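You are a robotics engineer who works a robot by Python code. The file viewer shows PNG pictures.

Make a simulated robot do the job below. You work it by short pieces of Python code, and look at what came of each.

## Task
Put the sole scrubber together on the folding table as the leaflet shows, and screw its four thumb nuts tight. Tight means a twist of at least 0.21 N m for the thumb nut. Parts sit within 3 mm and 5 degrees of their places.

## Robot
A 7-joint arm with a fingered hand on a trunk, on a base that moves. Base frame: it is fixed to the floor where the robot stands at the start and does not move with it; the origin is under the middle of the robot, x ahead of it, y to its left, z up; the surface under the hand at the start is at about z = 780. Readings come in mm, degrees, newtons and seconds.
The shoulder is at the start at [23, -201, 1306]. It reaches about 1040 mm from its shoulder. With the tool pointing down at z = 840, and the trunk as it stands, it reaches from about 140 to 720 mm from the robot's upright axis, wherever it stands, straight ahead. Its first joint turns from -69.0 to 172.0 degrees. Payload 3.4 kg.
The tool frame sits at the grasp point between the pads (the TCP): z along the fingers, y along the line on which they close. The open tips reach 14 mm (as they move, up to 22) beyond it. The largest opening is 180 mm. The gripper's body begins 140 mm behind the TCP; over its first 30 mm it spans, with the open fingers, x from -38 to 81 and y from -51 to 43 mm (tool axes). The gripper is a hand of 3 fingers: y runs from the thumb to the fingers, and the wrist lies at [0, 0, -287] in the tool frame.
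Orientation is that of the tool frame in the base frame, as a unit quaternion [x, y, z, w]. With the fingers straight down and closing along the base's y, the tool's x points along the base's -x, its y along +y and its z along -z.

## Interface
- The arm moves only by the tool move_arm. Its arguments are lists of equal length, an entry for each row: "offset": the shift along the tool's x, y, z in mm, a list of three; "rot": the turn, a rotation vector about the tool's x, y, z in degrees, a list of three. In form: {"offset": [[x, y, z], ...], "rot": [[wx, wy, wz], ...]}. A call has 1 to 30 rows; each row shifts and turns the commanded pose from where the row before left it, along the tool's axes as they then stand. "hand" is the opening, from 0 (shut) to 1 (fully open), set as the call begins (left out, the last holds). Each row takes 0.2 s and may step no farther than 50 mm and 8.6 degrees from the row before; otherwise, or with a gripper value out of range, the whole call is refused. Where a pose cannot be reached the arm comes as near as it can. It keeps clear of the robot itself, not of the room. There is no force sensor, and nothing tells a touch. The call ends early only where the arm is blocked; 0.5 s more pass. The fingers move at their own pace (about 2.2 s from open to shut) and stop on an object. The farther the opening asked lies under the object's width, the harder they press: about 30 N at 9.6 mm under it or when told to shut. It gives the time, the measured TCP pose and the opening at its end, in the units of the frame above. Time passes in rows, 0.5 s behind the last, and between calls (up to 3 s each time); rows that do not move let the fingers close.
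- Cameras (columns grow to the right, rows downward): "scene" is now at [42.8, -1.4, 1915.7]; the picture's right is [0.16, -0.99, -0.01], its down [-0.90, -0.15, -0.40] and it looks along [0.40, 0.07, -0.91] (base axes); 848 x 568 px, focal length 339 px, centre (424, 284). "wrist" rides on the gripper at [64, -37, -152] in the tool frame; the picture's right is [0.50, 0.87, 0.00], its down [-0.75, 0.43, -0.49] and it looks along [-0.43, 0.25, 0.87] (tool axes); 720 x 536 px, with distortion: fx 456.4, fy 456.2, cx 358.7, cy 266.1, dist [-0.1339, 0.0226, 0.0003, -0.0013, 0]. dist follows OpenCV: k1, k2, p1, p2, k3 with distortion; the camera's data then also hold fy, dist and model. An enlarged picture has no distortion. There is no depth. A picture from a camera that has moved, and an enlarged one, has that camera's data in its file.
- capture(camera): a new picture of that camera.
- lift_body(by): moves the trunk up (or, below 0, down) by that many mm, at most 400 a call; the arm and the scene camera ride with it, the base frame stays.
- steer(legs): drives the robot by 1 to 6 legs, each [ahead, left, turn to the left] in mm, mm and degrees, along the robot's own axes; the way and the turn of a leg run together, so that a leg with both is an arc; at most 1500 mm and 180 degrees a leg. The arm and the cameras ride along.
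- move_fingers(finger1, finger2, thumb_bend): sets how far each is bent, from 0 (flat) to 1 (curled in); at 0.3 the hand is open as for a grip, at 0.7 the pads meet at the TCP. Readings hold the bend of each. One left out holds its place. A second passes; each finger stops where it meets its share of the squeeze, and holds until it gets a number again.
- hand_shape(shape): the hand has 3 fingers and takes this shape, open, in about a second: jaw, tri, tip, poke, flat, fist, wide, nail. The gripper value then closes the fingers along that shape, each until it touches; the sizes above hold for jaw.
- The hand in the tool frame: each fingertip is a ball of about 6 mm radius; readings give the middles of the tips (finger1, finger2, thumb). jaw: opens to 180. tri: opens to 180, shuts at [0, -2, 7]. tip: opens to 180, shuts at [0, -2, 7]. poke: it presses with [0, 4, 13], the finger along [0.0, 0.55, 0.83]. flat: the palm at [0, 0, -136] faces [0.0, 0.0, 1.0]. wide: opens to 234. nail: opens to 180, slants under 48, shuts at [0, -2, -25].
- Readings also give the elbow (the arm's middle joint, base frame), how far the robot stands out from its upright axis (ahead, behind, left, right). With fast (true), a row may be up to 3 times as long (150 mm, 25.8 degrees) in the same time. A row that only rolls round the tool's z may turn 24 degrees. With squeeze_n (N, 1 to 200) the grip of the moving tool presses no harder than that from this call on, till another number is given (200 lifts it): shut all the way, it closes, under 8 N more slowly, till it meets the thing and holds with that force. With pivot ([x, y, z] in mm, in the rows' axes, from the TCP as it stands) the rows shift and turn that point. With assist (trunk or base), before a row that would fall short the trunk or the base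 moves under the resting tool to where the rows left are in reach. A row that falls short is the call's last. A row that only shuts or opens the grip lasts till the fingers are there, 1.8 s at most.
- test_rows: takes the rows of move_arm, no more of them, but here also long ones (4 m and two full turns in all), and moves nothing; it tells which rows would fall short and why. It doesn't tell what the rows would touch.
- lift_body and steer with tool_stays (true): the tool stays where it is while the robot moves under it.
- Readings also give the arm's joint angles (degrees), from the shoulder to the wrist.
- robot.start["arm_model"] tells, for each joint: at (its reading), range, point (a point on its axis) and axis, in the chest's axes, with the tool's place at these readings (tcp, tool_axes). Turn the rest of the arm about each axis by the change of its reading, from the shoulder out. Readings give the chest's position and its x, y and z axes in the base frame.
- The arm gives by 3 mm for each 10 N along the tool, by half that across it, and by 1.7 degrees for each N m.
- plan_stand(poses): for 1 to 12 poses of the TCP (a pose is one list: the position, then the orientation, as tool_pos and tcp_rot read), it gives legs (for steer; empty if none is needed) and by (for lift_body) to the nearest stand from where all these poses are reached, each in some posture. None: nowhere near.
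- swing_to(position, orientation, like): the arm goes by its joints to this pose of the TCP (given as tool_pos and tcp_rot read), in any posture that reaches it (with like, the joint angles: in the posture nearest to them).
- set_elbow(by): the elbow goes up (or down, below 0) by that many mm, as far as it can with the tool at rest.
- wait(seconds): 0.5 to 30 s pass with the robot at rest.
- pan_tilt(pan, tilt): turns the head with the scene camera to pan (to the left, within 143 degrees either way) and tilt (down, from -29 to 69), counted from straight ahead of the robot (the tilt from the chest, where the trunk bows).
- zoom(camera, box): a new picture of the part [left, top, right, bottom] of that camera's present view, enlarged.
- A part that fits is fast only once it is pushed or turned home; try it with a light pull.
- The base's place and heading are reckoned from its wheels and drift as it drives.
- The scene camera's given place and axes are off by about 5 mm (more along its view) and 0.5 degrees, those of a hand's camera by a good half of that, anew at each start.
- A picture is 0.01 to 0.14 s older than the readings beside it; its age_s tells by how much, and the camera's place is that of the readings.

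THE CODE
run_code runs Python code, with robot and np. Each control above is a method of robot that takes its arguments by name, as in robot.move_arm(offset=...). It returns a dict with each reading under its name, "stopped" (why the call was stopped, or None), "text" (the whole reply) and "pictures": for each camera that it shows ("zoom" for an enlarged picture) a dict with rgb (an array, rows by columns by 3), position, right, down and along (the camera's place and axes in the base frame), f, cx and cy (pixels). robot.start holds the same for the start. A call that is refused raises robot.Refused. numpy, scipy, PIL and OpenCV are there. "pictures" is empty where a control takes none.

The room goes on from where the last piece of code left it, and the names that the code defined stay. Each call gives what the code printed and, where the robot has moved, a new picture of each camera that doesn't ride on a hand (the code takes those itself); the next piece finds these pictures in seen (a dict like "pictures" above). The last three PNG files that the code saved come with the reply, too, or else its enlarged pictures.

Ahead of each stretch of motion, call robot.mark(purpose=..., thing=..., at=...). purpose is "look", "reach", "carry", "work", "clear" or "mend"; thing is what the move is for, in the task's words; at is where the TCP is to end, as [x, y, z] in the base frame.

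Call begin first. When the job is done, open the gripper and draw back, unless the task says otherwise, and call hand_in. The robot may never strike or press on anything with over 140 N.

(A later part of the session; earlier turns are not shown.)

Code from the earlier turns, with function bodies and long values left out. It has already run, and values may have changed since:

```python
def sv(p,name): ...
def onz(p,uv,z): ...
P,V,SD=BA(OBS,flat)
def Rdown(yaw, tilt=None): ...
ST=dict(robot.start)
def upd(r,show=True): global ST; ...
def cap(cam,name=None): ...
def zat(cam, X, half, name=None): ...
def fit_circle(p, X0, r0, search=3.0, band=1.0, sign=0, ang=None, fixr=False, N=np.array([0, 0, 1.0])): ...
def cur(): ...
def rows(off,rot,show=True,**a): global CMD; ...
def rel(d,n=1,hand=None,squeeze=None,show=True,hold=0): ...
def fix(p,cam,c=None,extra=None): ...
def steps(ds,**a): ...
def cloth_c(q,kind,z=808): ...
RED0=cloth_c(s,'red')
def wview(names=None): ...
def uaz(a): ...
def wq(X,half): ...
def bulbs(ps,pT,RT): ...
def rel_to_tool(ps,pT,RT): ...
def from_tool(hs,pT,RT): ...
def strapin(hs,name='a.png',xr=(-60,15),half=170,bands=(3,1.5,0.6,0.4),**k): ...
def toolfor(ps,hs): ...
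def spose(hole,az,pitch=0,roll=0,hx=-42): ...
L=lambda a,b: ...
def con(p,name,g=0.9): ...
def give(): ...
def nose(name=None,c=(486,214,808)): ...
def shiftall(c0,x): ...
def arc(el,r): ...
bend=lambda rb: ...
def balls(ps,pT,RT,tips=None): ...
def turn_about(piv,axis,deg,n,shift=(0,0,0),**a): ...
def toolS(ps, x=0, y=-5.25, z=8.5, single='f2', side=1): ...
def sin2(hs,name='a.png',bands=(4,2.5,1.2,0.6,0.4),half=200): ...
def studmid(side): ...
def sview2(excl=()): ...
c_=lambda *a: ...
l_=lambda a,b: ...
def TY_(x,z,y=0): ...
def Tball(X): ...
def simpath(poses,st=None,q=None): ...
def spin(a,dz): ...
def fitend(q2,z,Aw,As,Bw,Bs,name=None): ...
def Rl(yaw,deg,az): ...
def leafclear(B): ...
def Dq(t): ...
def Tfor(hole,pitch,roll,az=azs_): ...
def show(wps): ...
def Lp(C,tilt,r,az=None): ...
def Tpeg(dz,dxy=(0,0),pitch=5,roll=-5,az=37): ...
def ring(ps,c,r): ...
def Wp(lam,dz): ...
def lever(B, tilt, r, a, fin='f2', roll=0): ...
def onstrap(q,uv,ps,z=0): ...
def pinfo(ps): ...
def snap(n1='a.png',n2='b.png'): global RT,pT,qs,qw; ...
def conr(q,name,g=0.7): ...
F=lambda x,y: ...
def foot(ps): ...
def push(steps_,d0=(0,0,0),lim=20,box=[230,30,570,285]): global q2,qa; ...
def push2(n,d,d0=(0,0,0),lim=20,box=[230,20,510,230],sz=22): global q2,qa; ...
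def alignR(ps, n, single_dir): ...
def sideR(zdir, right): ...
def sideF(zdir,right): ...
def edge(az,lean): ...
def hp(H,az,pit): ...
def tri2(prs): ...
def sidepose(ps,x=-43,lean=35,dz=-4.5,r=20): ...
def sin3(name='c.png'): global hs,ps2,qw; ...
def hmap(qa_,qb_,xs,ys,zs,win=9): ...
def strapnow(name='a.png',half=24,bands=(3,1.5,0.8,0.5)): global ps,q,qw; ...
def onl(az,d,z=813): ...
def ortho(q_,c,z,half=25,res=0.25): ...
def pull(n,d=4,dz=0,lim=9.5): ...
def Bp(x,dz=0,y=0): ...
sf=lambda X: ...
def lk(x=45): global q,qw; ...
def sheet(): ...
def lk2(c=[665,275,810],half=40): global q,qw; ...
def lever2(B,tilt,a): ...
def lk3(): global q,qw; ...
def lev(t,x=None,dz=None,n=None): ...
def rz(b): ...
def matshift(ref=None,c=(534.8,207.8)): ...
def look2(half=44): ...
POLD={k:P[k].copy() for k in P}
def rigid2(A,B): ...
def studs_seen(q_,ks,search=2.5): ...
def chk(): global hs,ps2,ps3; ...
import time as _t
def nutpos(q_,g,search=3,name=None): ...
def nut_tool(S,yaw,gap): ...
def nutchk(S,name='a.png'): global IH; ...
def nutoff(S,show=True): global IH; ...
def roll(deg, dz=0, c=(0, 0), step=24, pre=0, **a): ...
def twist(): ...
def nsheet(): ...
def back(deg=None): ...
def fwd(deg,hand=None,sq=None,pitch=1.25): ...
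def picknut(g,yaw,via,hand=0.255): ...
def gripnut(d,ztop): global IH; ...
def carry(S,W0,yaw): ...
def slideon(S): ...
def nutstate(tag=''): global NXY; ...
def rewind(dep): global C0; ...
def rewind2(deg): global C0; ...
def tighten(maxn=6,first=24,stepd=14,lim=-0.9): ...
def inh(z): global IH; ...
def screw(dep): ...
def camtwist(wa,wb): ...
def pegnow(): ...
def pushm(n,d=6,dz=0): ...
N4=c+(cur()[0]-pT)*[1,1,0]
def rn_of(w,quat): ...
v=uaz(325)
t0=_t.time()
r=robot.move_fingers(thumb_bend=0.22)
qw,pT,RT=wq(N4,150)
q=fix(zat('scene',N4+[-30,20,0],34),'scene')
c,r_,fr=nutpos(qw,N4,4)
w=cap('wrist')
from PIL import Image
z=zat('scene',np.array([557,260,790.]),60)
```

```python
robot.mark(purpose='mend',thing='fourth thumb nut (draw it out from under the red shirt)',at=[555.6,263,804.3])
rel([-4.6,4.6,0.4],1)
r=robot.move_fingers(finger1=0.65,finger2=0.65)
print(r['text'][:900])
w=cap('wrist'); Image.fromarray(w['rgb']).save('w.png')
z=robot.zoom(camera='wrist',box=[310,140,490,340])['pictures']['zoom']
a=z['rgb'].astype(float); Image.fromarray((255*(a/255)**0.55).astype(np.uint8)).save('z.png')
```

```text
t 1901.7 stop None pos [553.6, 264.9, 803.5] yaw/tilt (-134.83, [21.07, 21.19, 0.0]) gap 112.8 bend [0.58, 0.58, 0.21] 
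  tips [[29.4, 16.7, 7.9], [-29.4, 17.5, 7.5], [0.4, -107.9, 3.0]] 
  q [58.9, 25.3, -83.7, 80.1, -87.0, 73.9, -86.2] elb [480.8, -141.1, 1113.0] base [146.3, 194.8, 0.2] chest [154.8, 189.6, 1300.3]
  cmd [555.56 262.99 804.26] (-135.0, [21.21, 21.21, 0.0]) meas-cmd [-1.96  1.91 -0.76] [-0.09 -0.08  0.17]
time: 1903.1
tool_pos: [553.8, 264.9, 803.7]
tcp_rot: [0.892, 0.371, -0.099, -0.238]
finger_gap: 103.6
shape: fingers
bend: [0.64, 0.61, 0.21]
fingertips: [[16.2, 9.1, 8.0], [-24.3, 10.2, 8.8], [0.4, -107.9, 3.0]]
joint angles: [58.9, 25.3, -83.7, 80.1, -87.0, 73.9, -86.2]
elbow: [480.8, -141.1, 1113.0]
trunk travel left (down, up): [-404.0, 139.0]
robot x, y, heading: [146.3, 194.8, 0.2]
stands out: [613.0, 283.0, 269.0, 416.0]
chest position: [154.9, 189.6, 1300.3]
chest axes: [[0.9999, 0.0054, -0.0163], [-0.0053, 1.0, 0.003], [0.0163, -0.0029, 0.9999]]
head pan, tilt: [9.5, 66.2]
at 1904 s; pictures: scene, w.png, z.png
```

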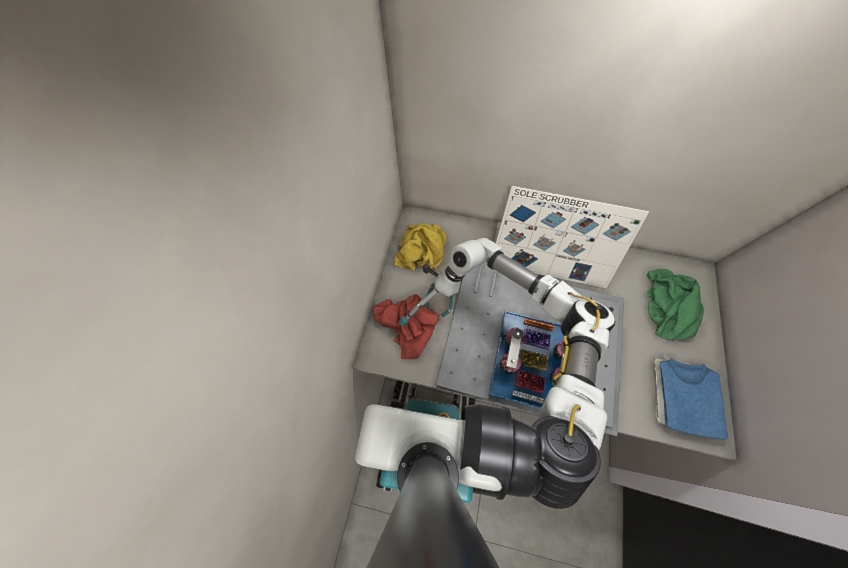

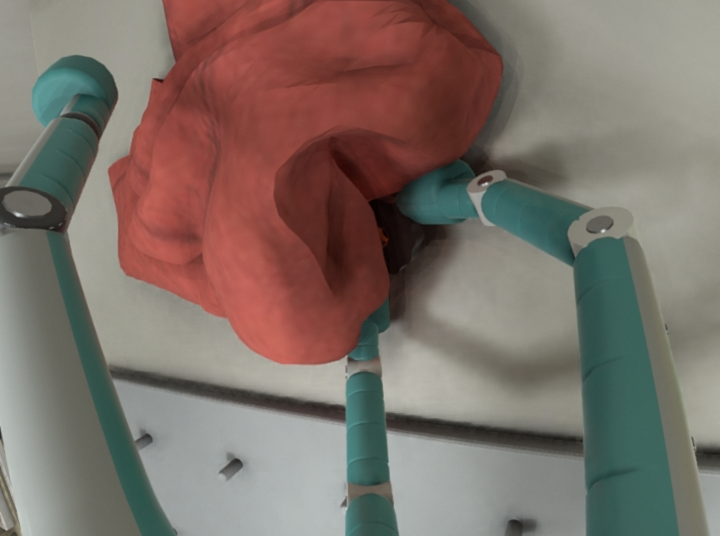

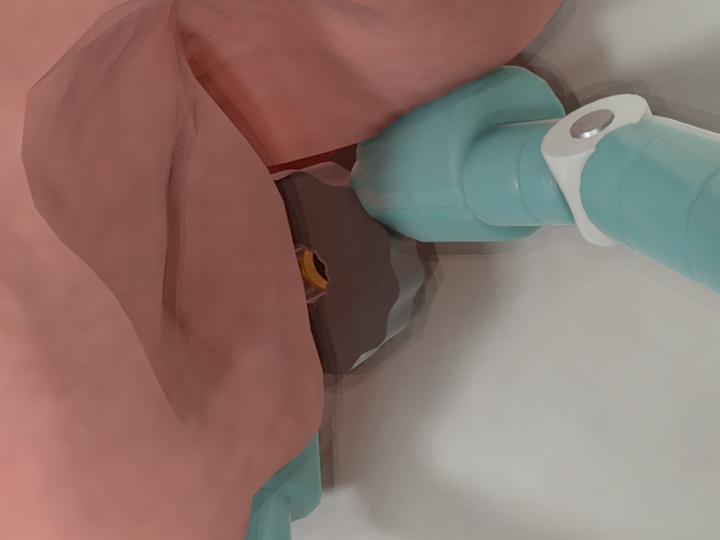

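```python
robot.mark(purpose='mend',thing='fourth thumb nut (draw it out from under the red shirt)',at=[598,233,804.5])
u=np.array([np.cos(np.radians(325)),np.sin(np.radians(325)),0])
rel(u*25+[0,0,0.3],4)
w=cap('wrist'); Image.fromarray(w['rgb']).save('w.png')
z=robot.zoom(camera='wrist',box=[290,130,490,350])['pictures']['zoom']
a=z['rgb'].astype(float); Image.fromarray((255*(a/255)**0.55).astype(np.uint8)).save('z.png')
```

```text
t 1905.4 stop None pos [574.8, 249.9, 804.8] yaw/tilt (-134.83, [21.17, 21.23, 0.0]) gap 99.8 bend [0.67, 0.62, 0.21] 
  tips [[12.3, 5.4, 6.2], [-21.1, 10.3, 9.2], [0.4, -107.9, 3.0]] 
  q [59.4, 25.7, -83.0, 76.8, -85.6, 75.1, -89.9] elb [483.1, -144.9, 1113.9] base [146.3, 194.8, 0.2] chest [154.9, 189.6, 1300.3]
  cmd [576.04 248.65 804.56] (-135.0, [21.21, 21.21, 0.0]) meas-cmd [-1.24  1.25  0.24] [ 0.02 -0.04  0.16]
at 1906 s; pictures: scene, w.png, z.png
```

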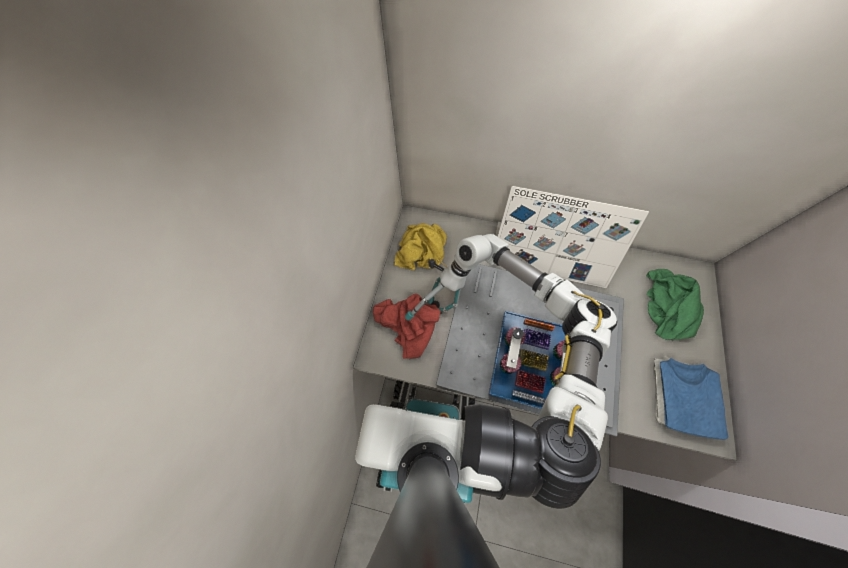

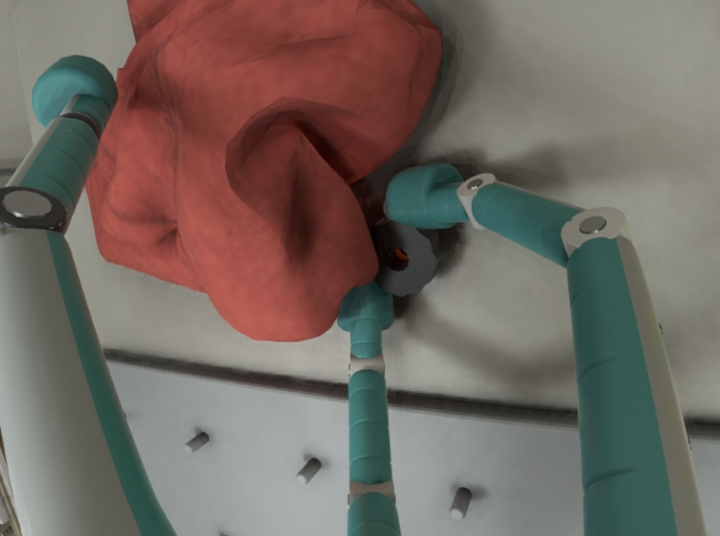

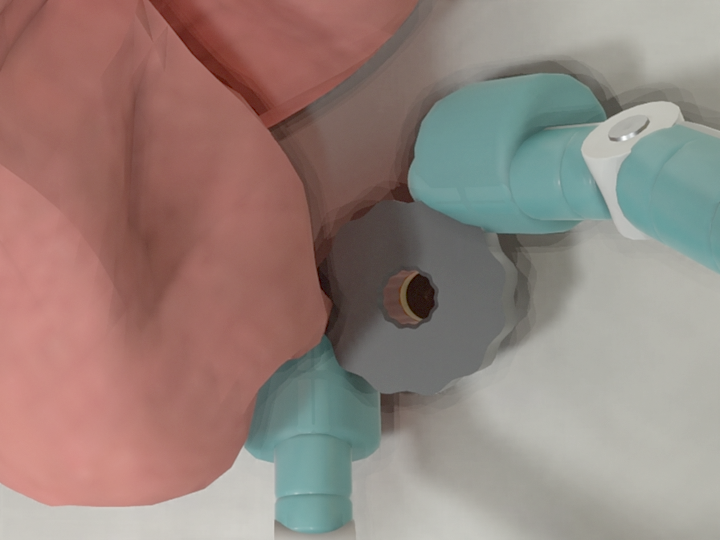

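```python
robot.mark(purpose='mend',thing='fourth thumb nut (draw it out from under the red shirt)',at=[611,229,804.6])
u=np.array([np.cos(np.radians(332)),np.sin(np.radians(332)),0])
rel(u*40,6)
w=cap('wrist'); Image.fromarray(w['rgb']).save('w.png')
z=zat('scene',np.array([600,240,790.]),60)
Image.fromarray(z['rgb']).save('z.png')
```

```text
t 1907.7 stop None pos [610.0, 232.4, 805.3] yaw/tilt (-134.83, [21.17, 21.23, 0.0]) gap 102.2 bend [0.63, 0.66, 0.21] 
  tips [[20.7, 6.8, 8.4], [-13.0, 10.0, 6.7], [0.4, -107.9, 3.0]] 
  q [60.5, 25.0, -82.0, 70.2, -83.8, 77.3, -95.6] elb [488.5, -134.6, 1120.4] base [146.3, 194.8, 0.2] chest [155.2, 189.4, 1300.3]
  cmd [611.36 229.87 804.56] (-135.0, [21.21, 21.21, 0.0]) meas-cmd [-1.36  2.53  0.74] [ 0.02 -0.04  0.16]
at 1908 s; pictures: scene, w.png, z.png
```

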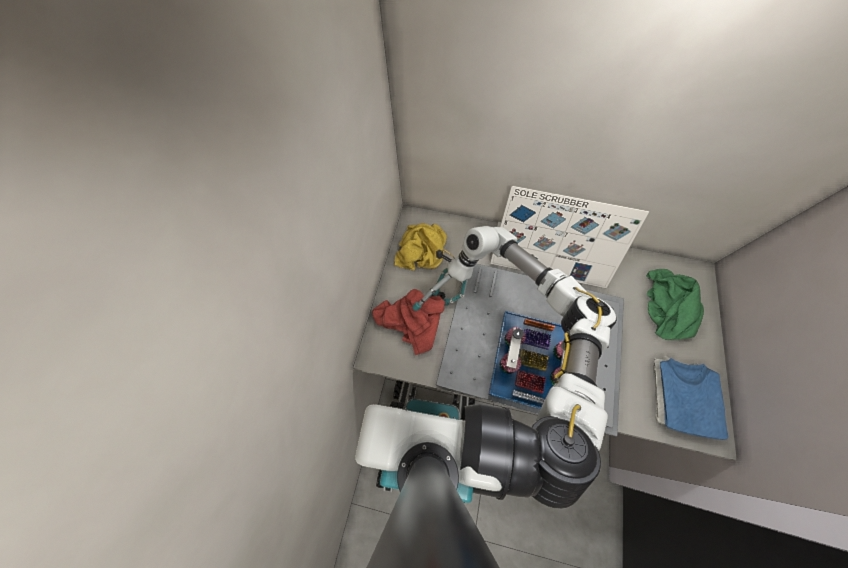

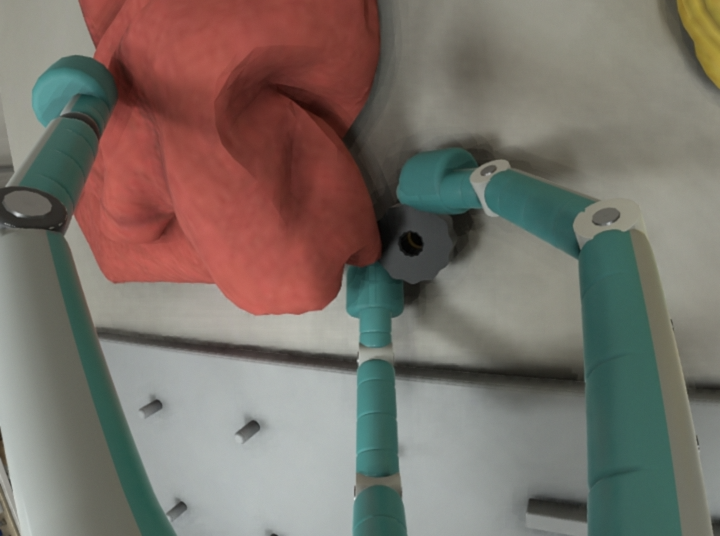

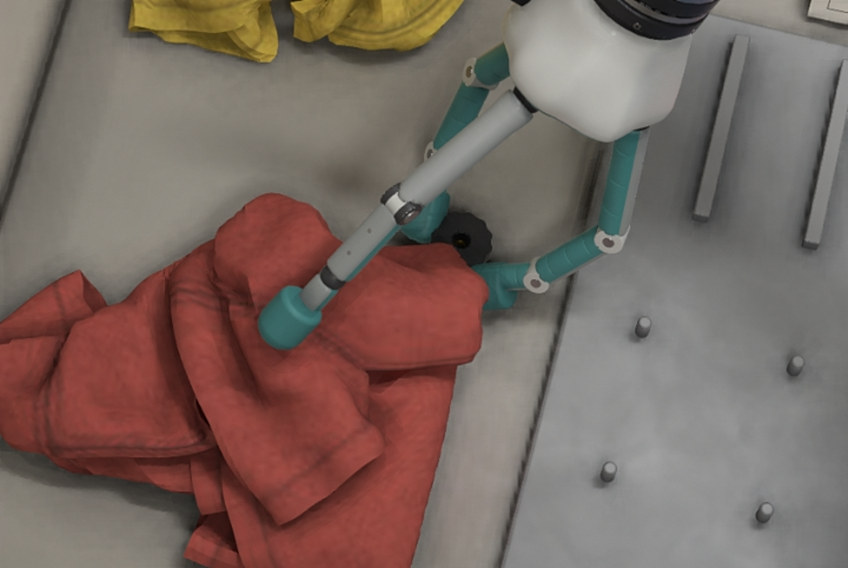

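```python
robot.mark(purpose='mend',thing='red shirt (push its fold back off the thumb nut)',at=[560,257,804.6])
r=robot.move_fingers(finger1=0.60,finger2=0.60)
print(r['bend'],r['fingertips'])
u=np.array([np.cos(np.radians(152)),np.sin(np.radians(152)),0])
rel(u*28,4)
w=cap('wrist'); Image.fromarray(w['rgb']).save('w.png')
z=zat('scene',np.array([600,240,790.]),60)
Image.fromarray(z['rgb']).save('z.png')
```

```text
[0.6, 0.6, 0.21] [[25.9, 13.9, 8.0], [-24.6, 14.7, 6.7], [0.4, -107.9, 3.0]]
t 1910.3 stop None pos [587.0, 245.7, 805.8] yaw/tilt (-134.83, [21.07, 21.19, 0.0]) gap 110.3 bend [0.6, 0.6, 0.21] 
  tips [[25.6, 14.1, 8.0], [-24.6, 14.7, 6.7], [0.4, -107.9, 3.0]] 
  q [59.8, 25.5, -82.6, 74.9, -85.2, 75.8, -91.6] elb [487.1, -142.8, 1117.8] base [146.3, 194.8, 0.2] chest [155.0, 189.5, 1300.3]
  cmd [586.63 243.02 804.56] (-135.0, [21.21, 21.21, 0.0]) meas-cmd [0.37 2.68 1.24] [-0.09 -0.08  0.17]
at 1910 s; pictures: scene, w.png, z.png
```

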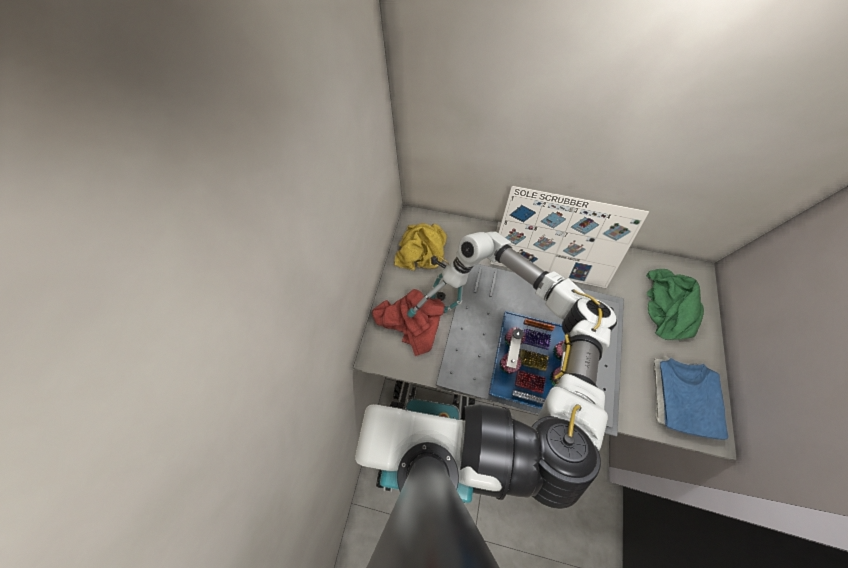

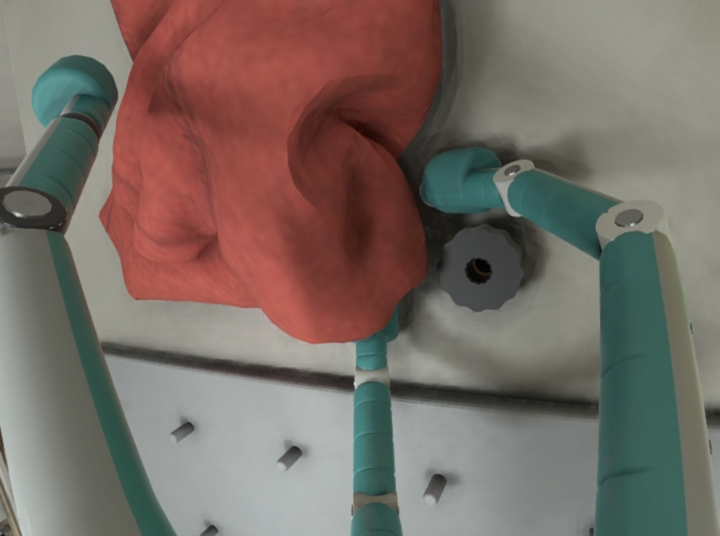

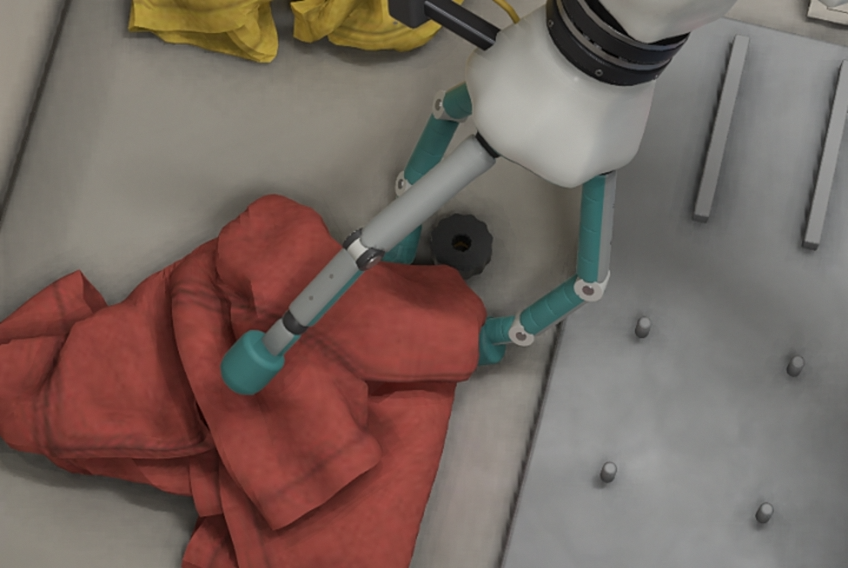

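```python
robot.mark(purpose='mend',thing='red shirt (push its fold back off the thumb nut)',at=[535,262,810])
r=robot.move_fingers(finger1=0.645,finger2=0.62)
print(r['bend'],r['fingertips'])
u=np.array([np.cos(np.radians(160)),np.sin(np.radians(160)),0])
rel(u*55+[0,0,5],5)
w=cap('wrist'); Image.fromarray(w['rgb']).save('w.png')
z=zat('scene',np.array([570,250,790.]),60)
Image.fromarray(z['rgb']).save('z.png')
print(cloth_c(fix(cap('scene'),'scene'),'red',808), RED0)
```

```text
[0.64, 0.62, 0.21] [[16.7, 10.0, 7.9], [-20.7, 11.7, 7.2], [0.4, -107.9, 3.0]]
t 1912.8 stop None pos [535.2, 263.0, 808.9] yaw/tilt (-134.88, [20.95, 21.12, 0.0]) gap 104.4 bend [0.64, 0.62, 0.21] 
  tips [[16.7, 10.0, 7.9], [-21.0, 13.0, 6.4], [0.4, -107.9, 3.0]] 
  q [58.5, 27.0, -83.8, 84.8, -88.1, 73.4, -83.1] elb [475.4, -152.4, 1115.3] base [146.3, 194.8, 0.2] chest [154.8, 189.5, 1300.3]
  cmd [534.95 261.83 809.56] (-135.0, [21.21, 21.21, 0.0]) meas-cmd [ 0.25  1.17 -0.66] [-0.22 -0.14  0.14]
(array([498.58, 327.19, 808.  ]), array([390.34, 242.27, 808.  ]), array([600.81, 440.05, 808.  ])) (array([489.55, 298.22, 808.  ]), array([388.83, 209.41, 808.  ]), array([581.21, 392.36, 808.  ]))
at 1913 s; pictures: scene, w.png, z.png
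```

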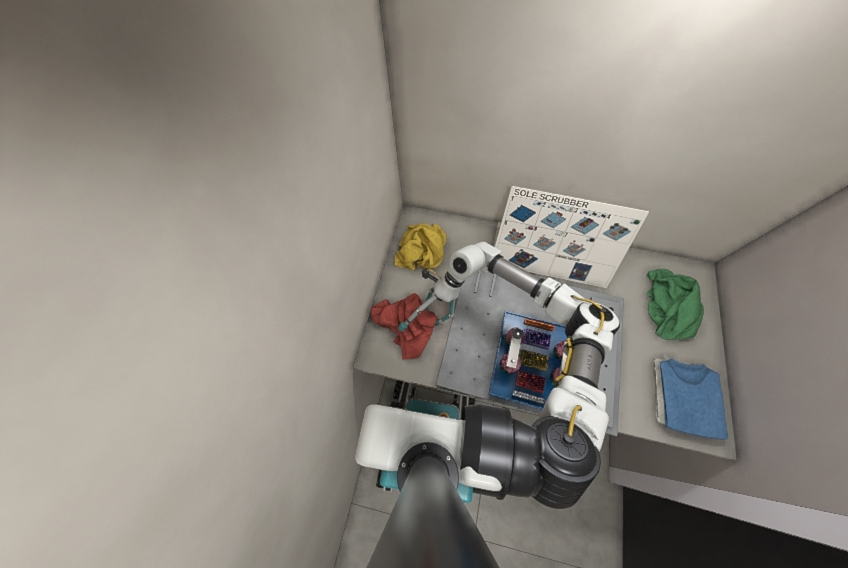

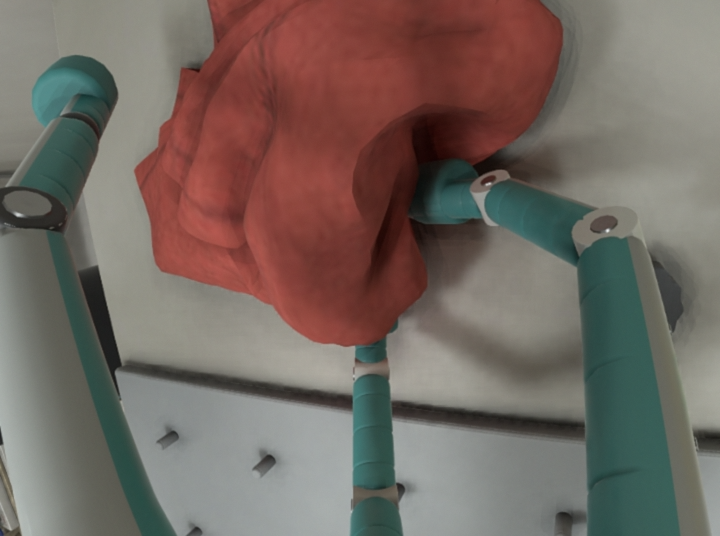

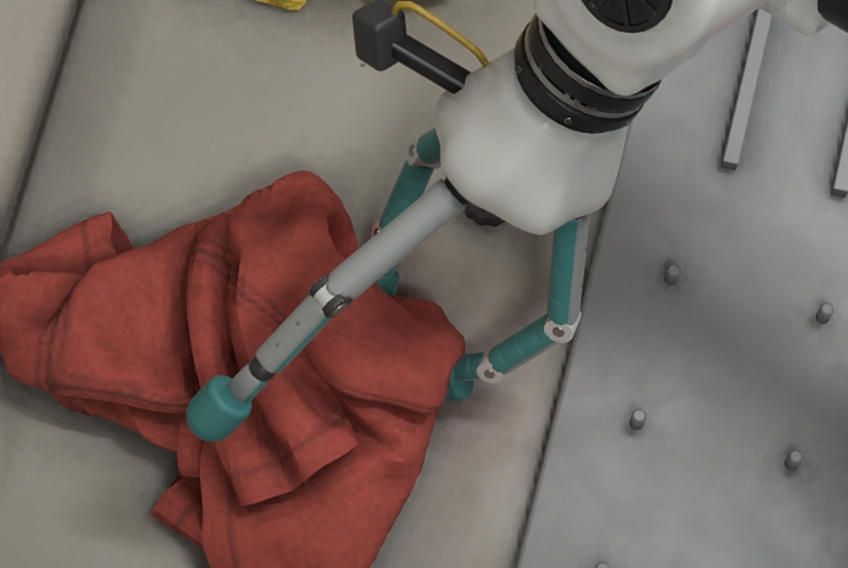

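```python
robot.mark(purpose='clear',thing='red shirt',at=[548,228,840])
p0,R0_=CMD
steps([[4,-11,2],[4,-11,4],[3,-8,9],[2,-4,15]])
w=cap('wrist'); Image.fromarray(w['rgb']).save('w.png')
z=zat('scene',np.array([570,250,790.]),60)
Image.fromarray(z['rgb']).save('z.png')
import dis
def brief(f):
    out=[]
    for i in dis.get_instructions(f):
        if i.opname.startswith(('LOAD_','STORE_')) and i.argrepr: out.append(('>' if i.opname.startswith('STORE') else '')+i.argrepr.replace(' + NULL','').replace('NULL + ',''))
        elif i.opname in('BINARY_OP','COMPARE_OP'): out.append(i.argrepr)
        elif i.opname.startswith('BUILD_'): out.append(i.opname[6].lower()+str(i.arg))
        elif i.opname.startswith('CALL'): out.append('()')
    print(f.__name__,':',' '.join(out))
for f in (picknut,gripnut,carry,slideon): brief(f)
```

```text
t 1914.3 stop None pos [548.6, 231.2, 838.1] yaw/tilt (-134.83, [21.11, 21.08, 0.0]) gap 104.4 bend [0.64, 0.62, 0.21] 
  tips [[16.7, 10.0, 7.9], [-21.0, 13.0, 6.4], [0.4, -107.9, 3.0]] 
  q [60.4, 31.1, -82.1, 86.9, -85.6, 76.3, -84.7] elb [472.0, -177.3, 1130.9] base [146.3, 194.8, 0.2] chest [154.8, 189.3, 1300.3]
  cmd [547.95 227.83 839.56] (-135.0, [21.21, 21.21, 0.0]) meas-cmd [ 0.65  3.37 -1.46] [-0.04 -0.19  0.14]
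picknut : np array|self g float () >g robot mark|self 'reach' 'thumb nut' g v l0 >v float v () >v ('purpose', 'thing', 'at') () go via, g l0 (0, 0, 45) + Rdown yaw () t2 g l0 (0, 0, 17) + Rdown yaw () t2 l2 + 40 8 hand 15 22 False ('v', 'w', 'hand', 'squeeze', 'blend', 'show') () wq g 90 () >qw, pT >RT nutpos qw, g 5 'a.png' () >c, r_ >fr, c pT - >d print c round|self 1 () round r_ 2 () round fr 2 () 'nut-tcp' d round|self 1 () () d, r_ fr t3 >v
gripnut : steps d 0 d 1 -4 l3 l0 (0, 0, -6) 0 0 d 2 10 + 0.8 + l3 l3 False ('show',) () give () >gv rel l0 (0, 0, 0) 2 0.08 False ('hand', 'show') () print gv give () ST 'bend' () np array|self ST 'tool_pos' () >pT wq pT 90 () >qw, pT >RT nutpos qw, pT l0 (1, 1, 0) * 0 0 ztop l3 + 3 'b.png' () >c, r_ >fr, RT inv|self () apply|self c, pT - () >IH print round r_ 2 () round fr 2 () 'in hand' IH round|self 2 () ()
carry : robot mark|self 'carry' 'thumb nut' S l0 (0, 0, 21) + v l0 >v float v () >v ('purpose', 'thing', 'at') () nut_tool S, yaw 3 () >H go W0, H 0 l0 (0, 0, 16) + Rdown yaw 6 - () t2 H l2 + 36 8.2 16 False ('v', 'w', 'blend', 'show') () print ST 'joint angles' () >v
slideon : nutoff S () >o np hypot o None 2 () 0.5 bool(>) o 2 NH - 3 bool(>) steps o 0 o 1 o 2 NH - 1.5 - l3 l1 False ('show',) () nutoff S () >o steps o 0 0.8 * o 1 0.8 * 0 l3 0 0 o 2 NH - 1.0 - l3 l0 (0, 0, -2.5) l0 (0, 0, -2.5) l4 False ('show',) () nutoff S () >o wq S l0 (0, 0, 12) + 90 () >qw, pT >RT con qw 'a.png' 0.6 () o
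at 1914 s; pictures: scene, w.png, z.png
```

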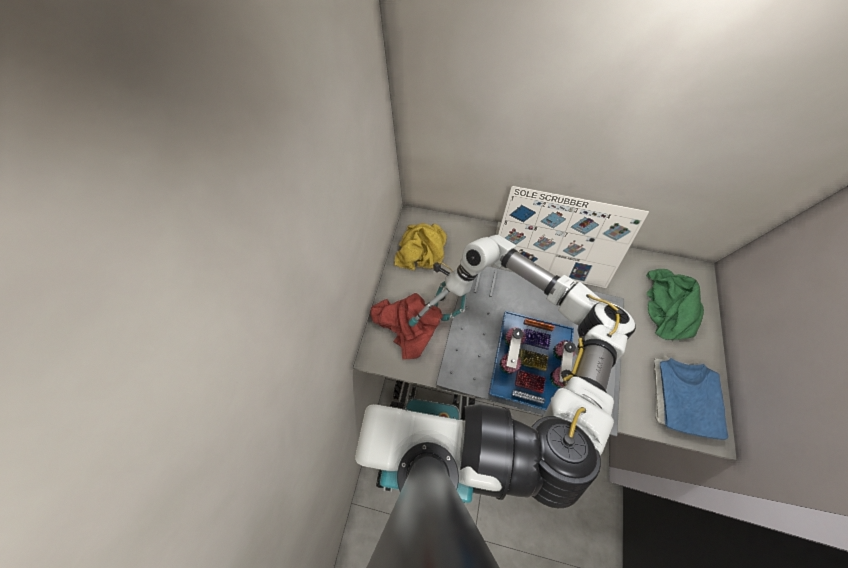

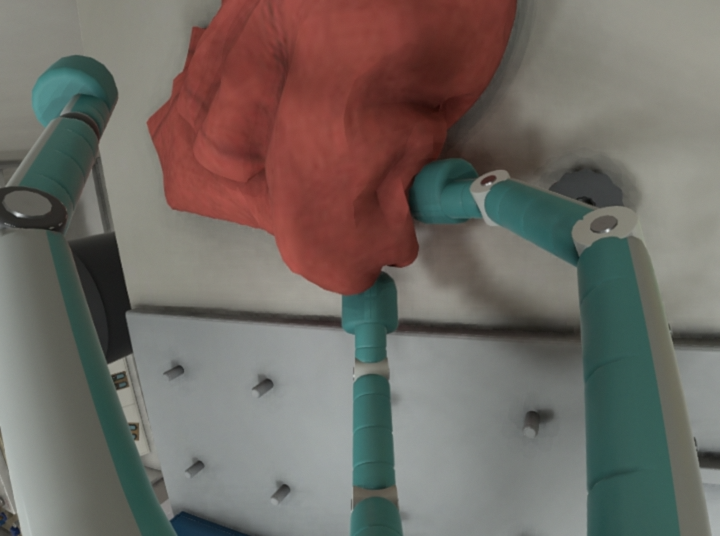

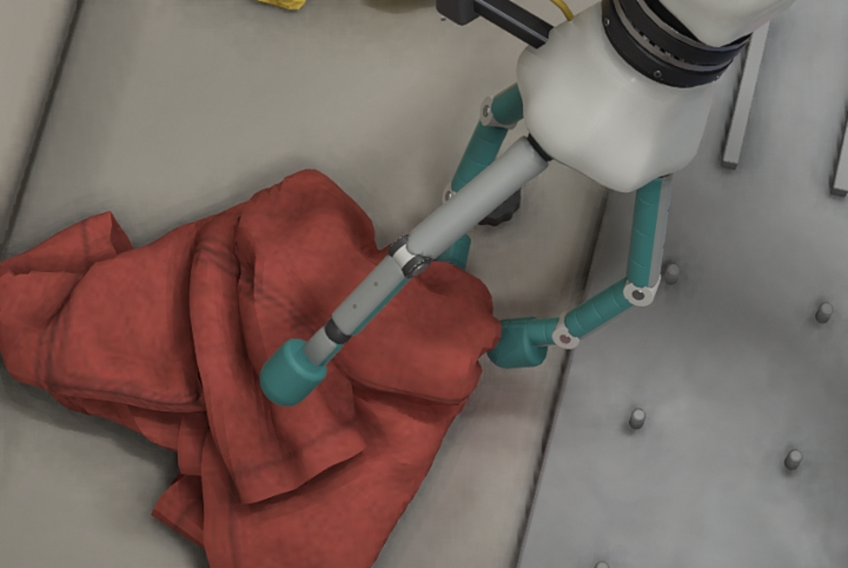

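```python
r=robot.move_fingers(finger1=0.54,finger2=0.54); upd(r) if False else None
print(r['bend'])
w=cap('wrist'); Image.fromarray(w['rgb']).save('w.png')
z=zat('scene',np.array([570,250,790.]),60)
Image.fromarray(z['rgb']).save('z.png')
print({k:np.round(v,1).tolist() for k,v in P.items()})
z=zat('scene',np.array([411,-15,908.4]),12)
Image.fromarray(z['rgb']).save('n.png')
brief(onz); brief(rigid2); brief(nutoff)
```

```text
[0.54, 0.54, 0.21]
{'coL': [353.3, 1.7, 806.5], 'coR': [349.6, -48.3, 806.5], 'h1': [501.0, -214.9, 802.7], 'h2': [497.3, -264.9, 802.6], 'h3': [565.8, -219.7, 802.7], 'nut3': [624.1, -138.0, 810.4], 'plug': [357.2, -108.0, 806.4], 'puL': [541.0, -12.0, 806.4], 'reL': [401.2, -1.9, 806.4], 'reR': [397.5, -51.8, 806.5], 'sqA': [787.0, -324.8, 790.8], 'sqB': [796.2, -418.6, 790.8], 'sqC': [788.0, -324.7, 807.4], 'sqD': [798.1, -419.4, 807.0], 'sqE': [794.3, -325.7, 823.6], 'sqL': [588.9, -15.6, 806.4], 'sqR': [585.2, -65.4, 806.5], 'stFL': [516.8, 42.8, 908.4], 'stFR': [505.4, -112.9, 908.4], 'stNR': [421.6, -106.9, 908.4], 'yeL': [471.1, -6.9, 806.4], 'yeR': [467.4, -56.9, 806.5], 'puR': [537.3, -62.0, 806.4], 'stNL': [433.0, 48.9, 908.4], 'h4': [562.2, -269.7, 802.7], 'h5': [620.7, -223.7, 802.7], 'h6': [617.1, -273.6, 802.7]}
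onz : ray p, uv () >o, d o, d z, o 2 - * d 2 / +
rigid2 : A mean|self 0 () B mean|self 0 () >b, a A, a - T B, b - @ >H np arctan2|self H (0, 1) H (1, 0) - H (0, 0) H (1, 1) + () >th np array|self np cos|self th () np sin|self th () l2 np sin|self th () np cos|self th () l2 l2 () >R2, R2 b, R2 a @ - np degrees|self th () t3
nutoff : np array|self ST 'tool_pos' () Rot from_quat|self ST 'tcp_rot' () >RT, pT list rack () ('stFL', 'stFR', 'stNL', 'stNR') k l0 >k np linalg norm|self P k S - () 20 bool(>) k DONE k >k + >names wview names () >wv zat 'wrist' pT, RT apply|self IH () + 90 () >zw fix zw 'wrist' () >q0_ vfix zw 'wrist' wv () >q1_ np array|self zw 'position' () RT apply|self PN () - >pT nutpos q0_, pT RT apply|self IH () + 2.5 () >cw, rw >fw, RT inv|self () apply|self cw, pT - () >IH onz q1_ proj q0_, cw () cw 2 np array|self q1_ 'position' () np array|self q0_ 'position' () - 2 + () >X show print 'IH' IH round|self 2 () round rw 2 () round fw 2 () 'raw' cw, S - round|self 2 () 'reg' X, S - round|self 2 () 'give' give () round|self 1 () () X, S - >k
at 1915 s; pictures: scene, w.png, z.png, n.png
```

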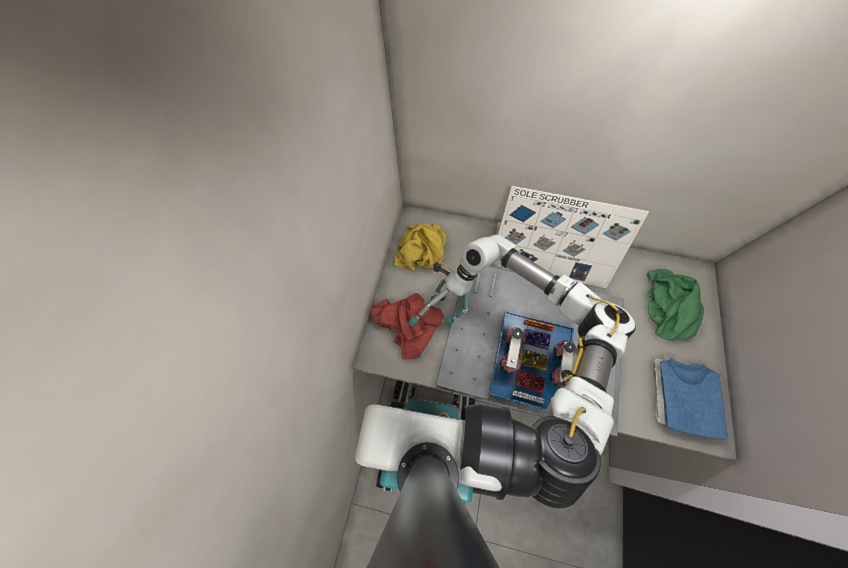

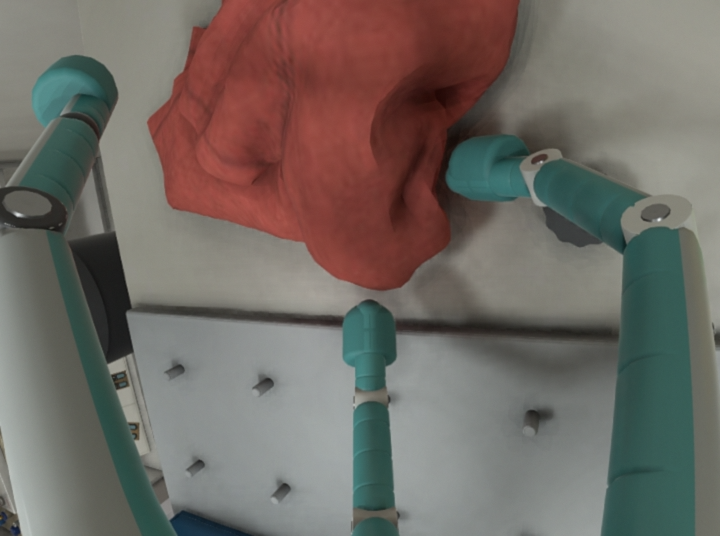

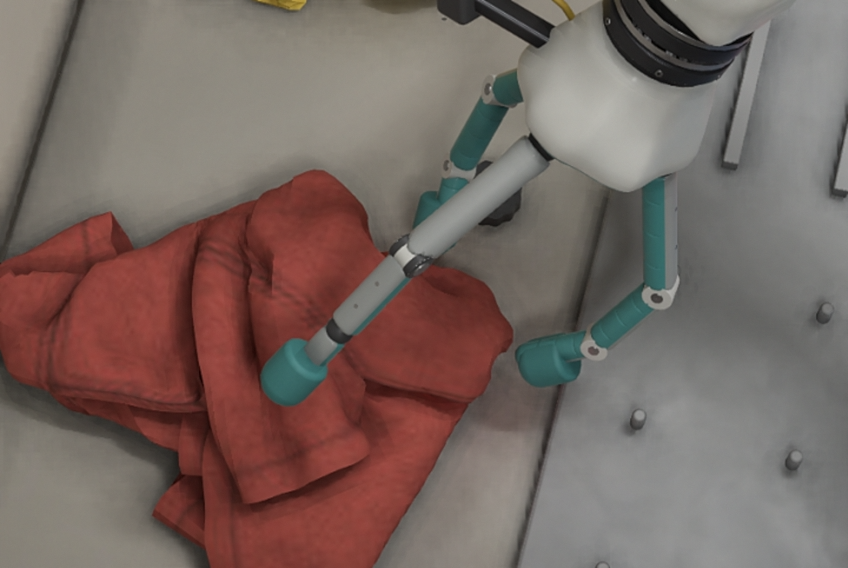

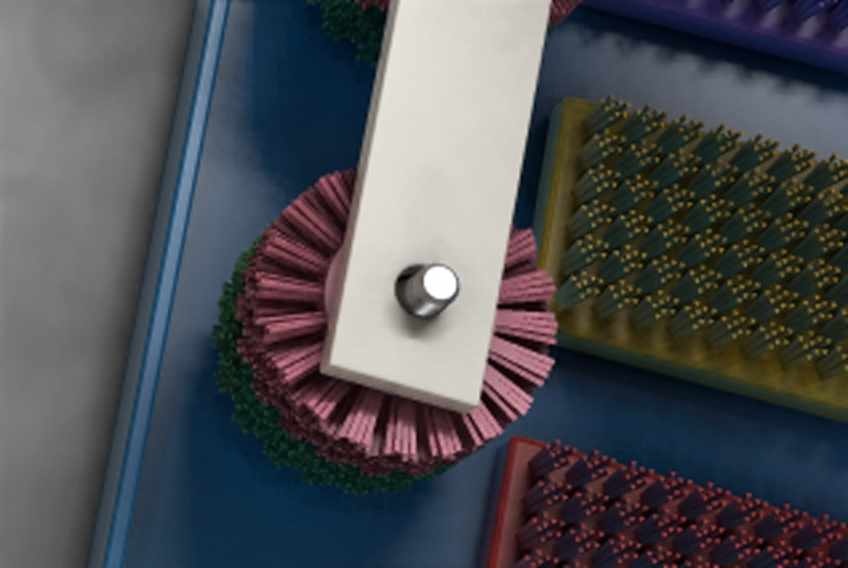

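```python
zz=fix(zat('scene',np.array([411,-15,908.4]),12),'scene')
g=onz(zz,(440,282),908.4); print(g)
rNL=fit_circle(zz,g,3.0,1.5,sign=-1); print(rNL)
sh=g-P['stNL']; print(sh)
ims=[]
for k in ('stFL','stFR','stNR'):
    q_=zat('scene',P[k]+sh,12); ims.append(np.array(Image.fromarray(q_['rgb']).resize((424,284))))
Image.fromarray(np.vstack([np.hstack(ims[:2]),np.hstack([ims[2],ims[2]*0])])).save('n.png')
qw,pT,RT=wq(np.array([611,226,795.]),120)
con(qw,'a.png',0.7)
brief(simpath); brief(wview)
```

```text
[411.9  -17.77 908.4 ]
(array([411.8, -17.7, 908.4]), np.float64(2.9748479456023538), 0.032933073995480074, 1.0)
[-21.06 -66.66  -0.  ]
simpath : st ST >st np array|self q q ST 'joint angles' () >q FK q, st () >p0, R0 >_ poses >p_, R_ np linspace|self 0.2 1 5 () >t IK p0 np array|self p_ () p0 - t * + Slerp 0 1 l2 Rot concatenate|self R0, R_ l2 () () t () q, st () >q, e np array|self p_ () R_ >R0, p0 print np round|self p_ () yt R_ () q round|self 0 () round e 1 () wallclear armballs q, st () () ()
wview : NV 0 >n NV 0 1 += 'w%d' n % >v holeview v list names list rack () l0 ('stFL', 'stFR', 'stNL', 'stNR') + () False 4 1.6 ('show', 'search', 'tol') () viewfix v () v
at 1915 s; pictures: n.png, a.png
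```

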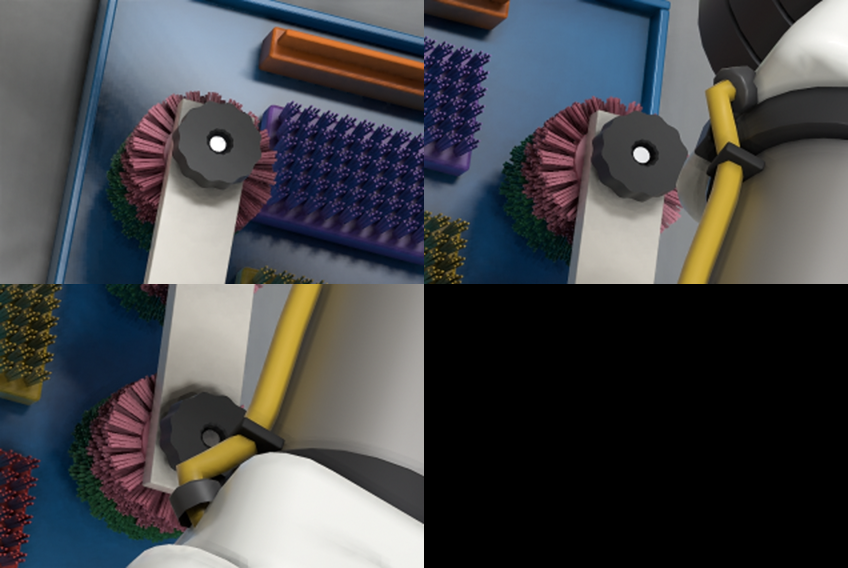

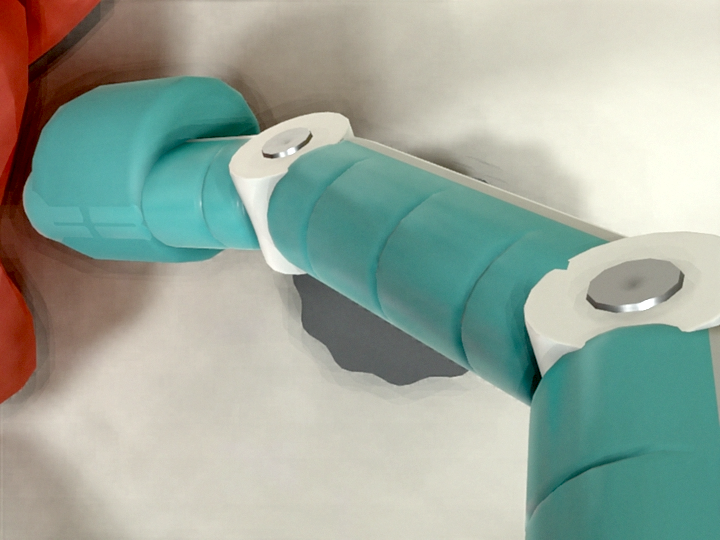

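```python
A=[P['stNL'][:2]];B=[rNL[0][:2]]
for k,uv in (('stFL',(434,287)),('stFR',(434,309))):
    zz=fix(zat('scene',P[k]+sh,12),'scene'); g=onz(zz,uv,908.4); r_=fit_circle(zz,g,3.0,1.5,sign=-1); print(k,g,r_)
    A.append(P[k][:2]);B.append(r_[0][:2])
A=np.array(A);B=np.array(B)
R2,t2,th=rigid2(A,B); print(th,(A@R2.T+t2-B).round(2))
PPREV={k:v.copy() for k,v in P.items()}
for k in list(P):
    v=np.array(P[k],float); v[:2]=R2@v[:2]+t2; P[k]=v
print(P['stNL'],P['stFL'],POLD['stNL'],POLD['stFL'])
N4=np.array([612,225,795.])
S=P['stNL']
simpath([(np.array([590,222,880.]),Rl(250,15,315)),(N4+[0,0,45],Rdown(290)),(N4,Rdown(290)),(N4+[0,0,100],Rdown(290)),(np.array([520,120,965.]),Rdown(298)),(S+[0,0,50],Rdown(300)),(S+[0,0,21],Rdown(305))])
```

```text
stFL [495.53 -25.91 908.4 ] (array([495.5 , -26.18, 908.4 ]), np.float64(3.001252914992789), 0.030283280398762883, 1.0)
stFR [ 479.85 -181.41  908.4 ] (array([ 479.8 , -181.52,  908.4 ]), np.float64(2.992910003511534), 0.02685807634303347, 1.0)
-1.5733394514521304 [[ 0.02 -0.04]
 [-0.    0.04]
 [-0.02  0.  ]]
[411.83 -17.74 908.4 ] [495.5  -26.14 908.43] [417.74 -14.91 908.4 ] [501.45 -22.9  908.43]
[590. 222. 880.] (-110.0, [10.61, 10.61, 0.0]) [  70.   29.  -84.   91.  -94.   81. -100.] 0.0 {'right': (499, 'elbow'), 'left': (158, 'cam'), 'far': (223, 'wrist'), 'table': (211, 'hand')}
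[612. 225. 840.] (-70.0, [0.0, 0.0, 0.0]) [  73.   22.  -92.   90. -106.   81. -130.] 0.0 {'right': (544, 'elbow'), 'left': (157, 'cam'), 'far': (251, 'wrist'), 'table': (177, 'hand')}
[612. 225. 795.] (-70.0, [0.0, 0.0, 0.0]) [  70.   21.  -94.   87. -109.   78. -131.] 0.1 {'right': (550, 'elbow'), 'left': (157, 'cam'), 'far': (252, 'wrist'), 'table': (132, 'hand')}
[612. 225. 895.] (-70.0, [0.0, 0.0, 0.0]) [  78.   23.  -90.   93. -103.   86. -129.] 0.0 {'right': (539, 'elbow'), 'left': (157, 'cam'), 'far': (251, 'wrist'), 'table': (232, 'hand')}
[520. 120. 965.] (-62.0, [0.0, 0.0, 0.0]) [  82.   42.  -88.  120.  -97.   90. -130.] 0.0 {'right': (421, 'elbow'), 'left': (277, 'cam'), 'far': (335, 'wrist'), 'table': (302, 'hand')}
[412. -18. 958.] (-60.0, [0.0, 0.0, 0.0]) [  80.   73.  -89.  141. -100.   86. -141.] 0.0 {'right': (281, 'elbow'), 'left': (425, 'cam'), 'far': (437, 'wrist'), 'table': (295, 'hand')}
[412. -18. 929.] (-55.0, [0.0, 0.0, 0.0]) [  77.   72.  -92.  140. -104.   83. -146.] 0.1 {'right': (283, 'elbow'), 'left': (432, 'cam'), 'far': (437, 'wrist'), 'table': (266, 'hand')}
at 1915 s; pictures: 8757_zoom.png, 8759_zoom.png
```

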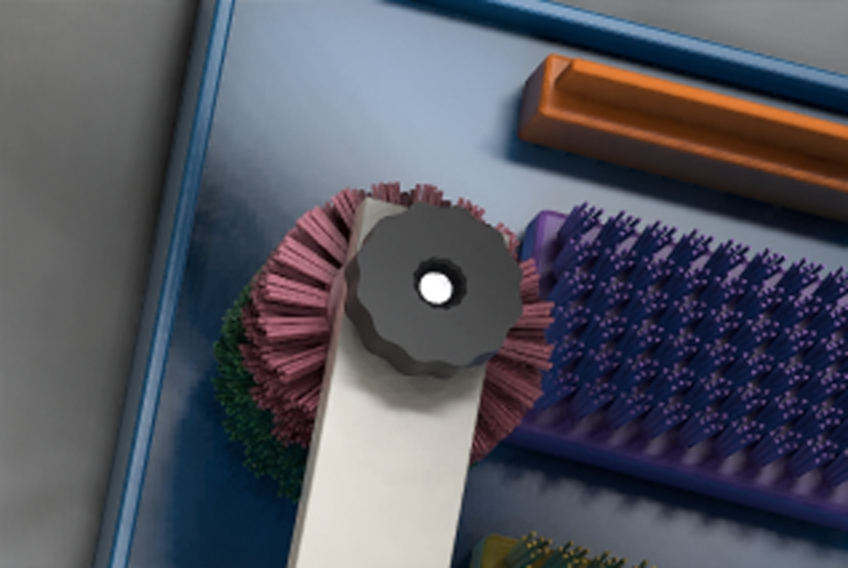

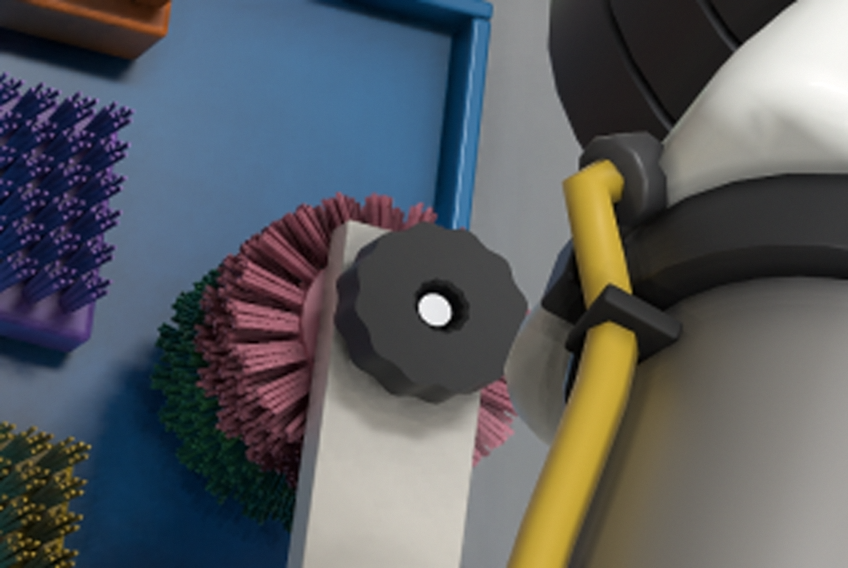

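```python
print([j['range'] for j in robot.start['arm_model']['joints']] if 'joints' in robot.start['arm_model'] else robot.start['arm_model'])
robot.mark(purpose='reach',thing='thumb nut',at=[612,225,795])
rel([18,-6,22],1,show=False)
d,r_,fr=picknut(N4,290,[(np.array([595,220,880.]),Rl(255,14,315))])
print(ST['bend'], ST['joint angles'])
w=cap('wrist'); Image.fromarray(w['rgb']).save('w.png')
```

```text
{'at': [48.81, 91.25, -40.21, 118.62, -85.75, 96.65, 117.98], 'range': [[-66.0, 170.0], [-23.0, 147.0], [-147.0, 147.0], [2.0, 144.0], [-164.0, 164.0], [-115.0, 115.0], [-172.0, 172.0]], 'point': [[18.1, -118.3, 1.3], [18.1, -193.2, 1.7], [16.2, -308.6, 4.1], [43.5, -578.3, 14.4], [157.8, -553.5, 31.2], [338.2, -382.1, 59.8], [338.9, -382.7, 4.8]], 'axis': [[-0.0001, -1.0, 0.006], [-0.6575, -0.0044, -0.7534], [-0.0165, -0.9997, 0.0202], [-0.1508, 0.0225, 0.9883], [0.8755, 0.4673, 0.123], [-0.4689, 0.8831, -0.0167], [0.0142, -0.0114, -0.9998]], 'slides': [False, False, False, False, False, False, False], 'tcp': [342.2, -385.4, -227.3], 'tool_axes': [[-0.9999, 0.0, -0.0142], [0.0002, 0.9999, -0.0114], [0.0142, -0.0114, -0.9998]]}
[611.6 219.8 795. ] 5.16 0.89 nut-tcp [  0.8  -7.4 -18.1]
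[0.6, 0.6, 0.6] [71.6, 20.3, -93.4, 87.7, -107.8, 79.7, -130.3]
at 1919 s; pictures: scene, a.png, w.png
```

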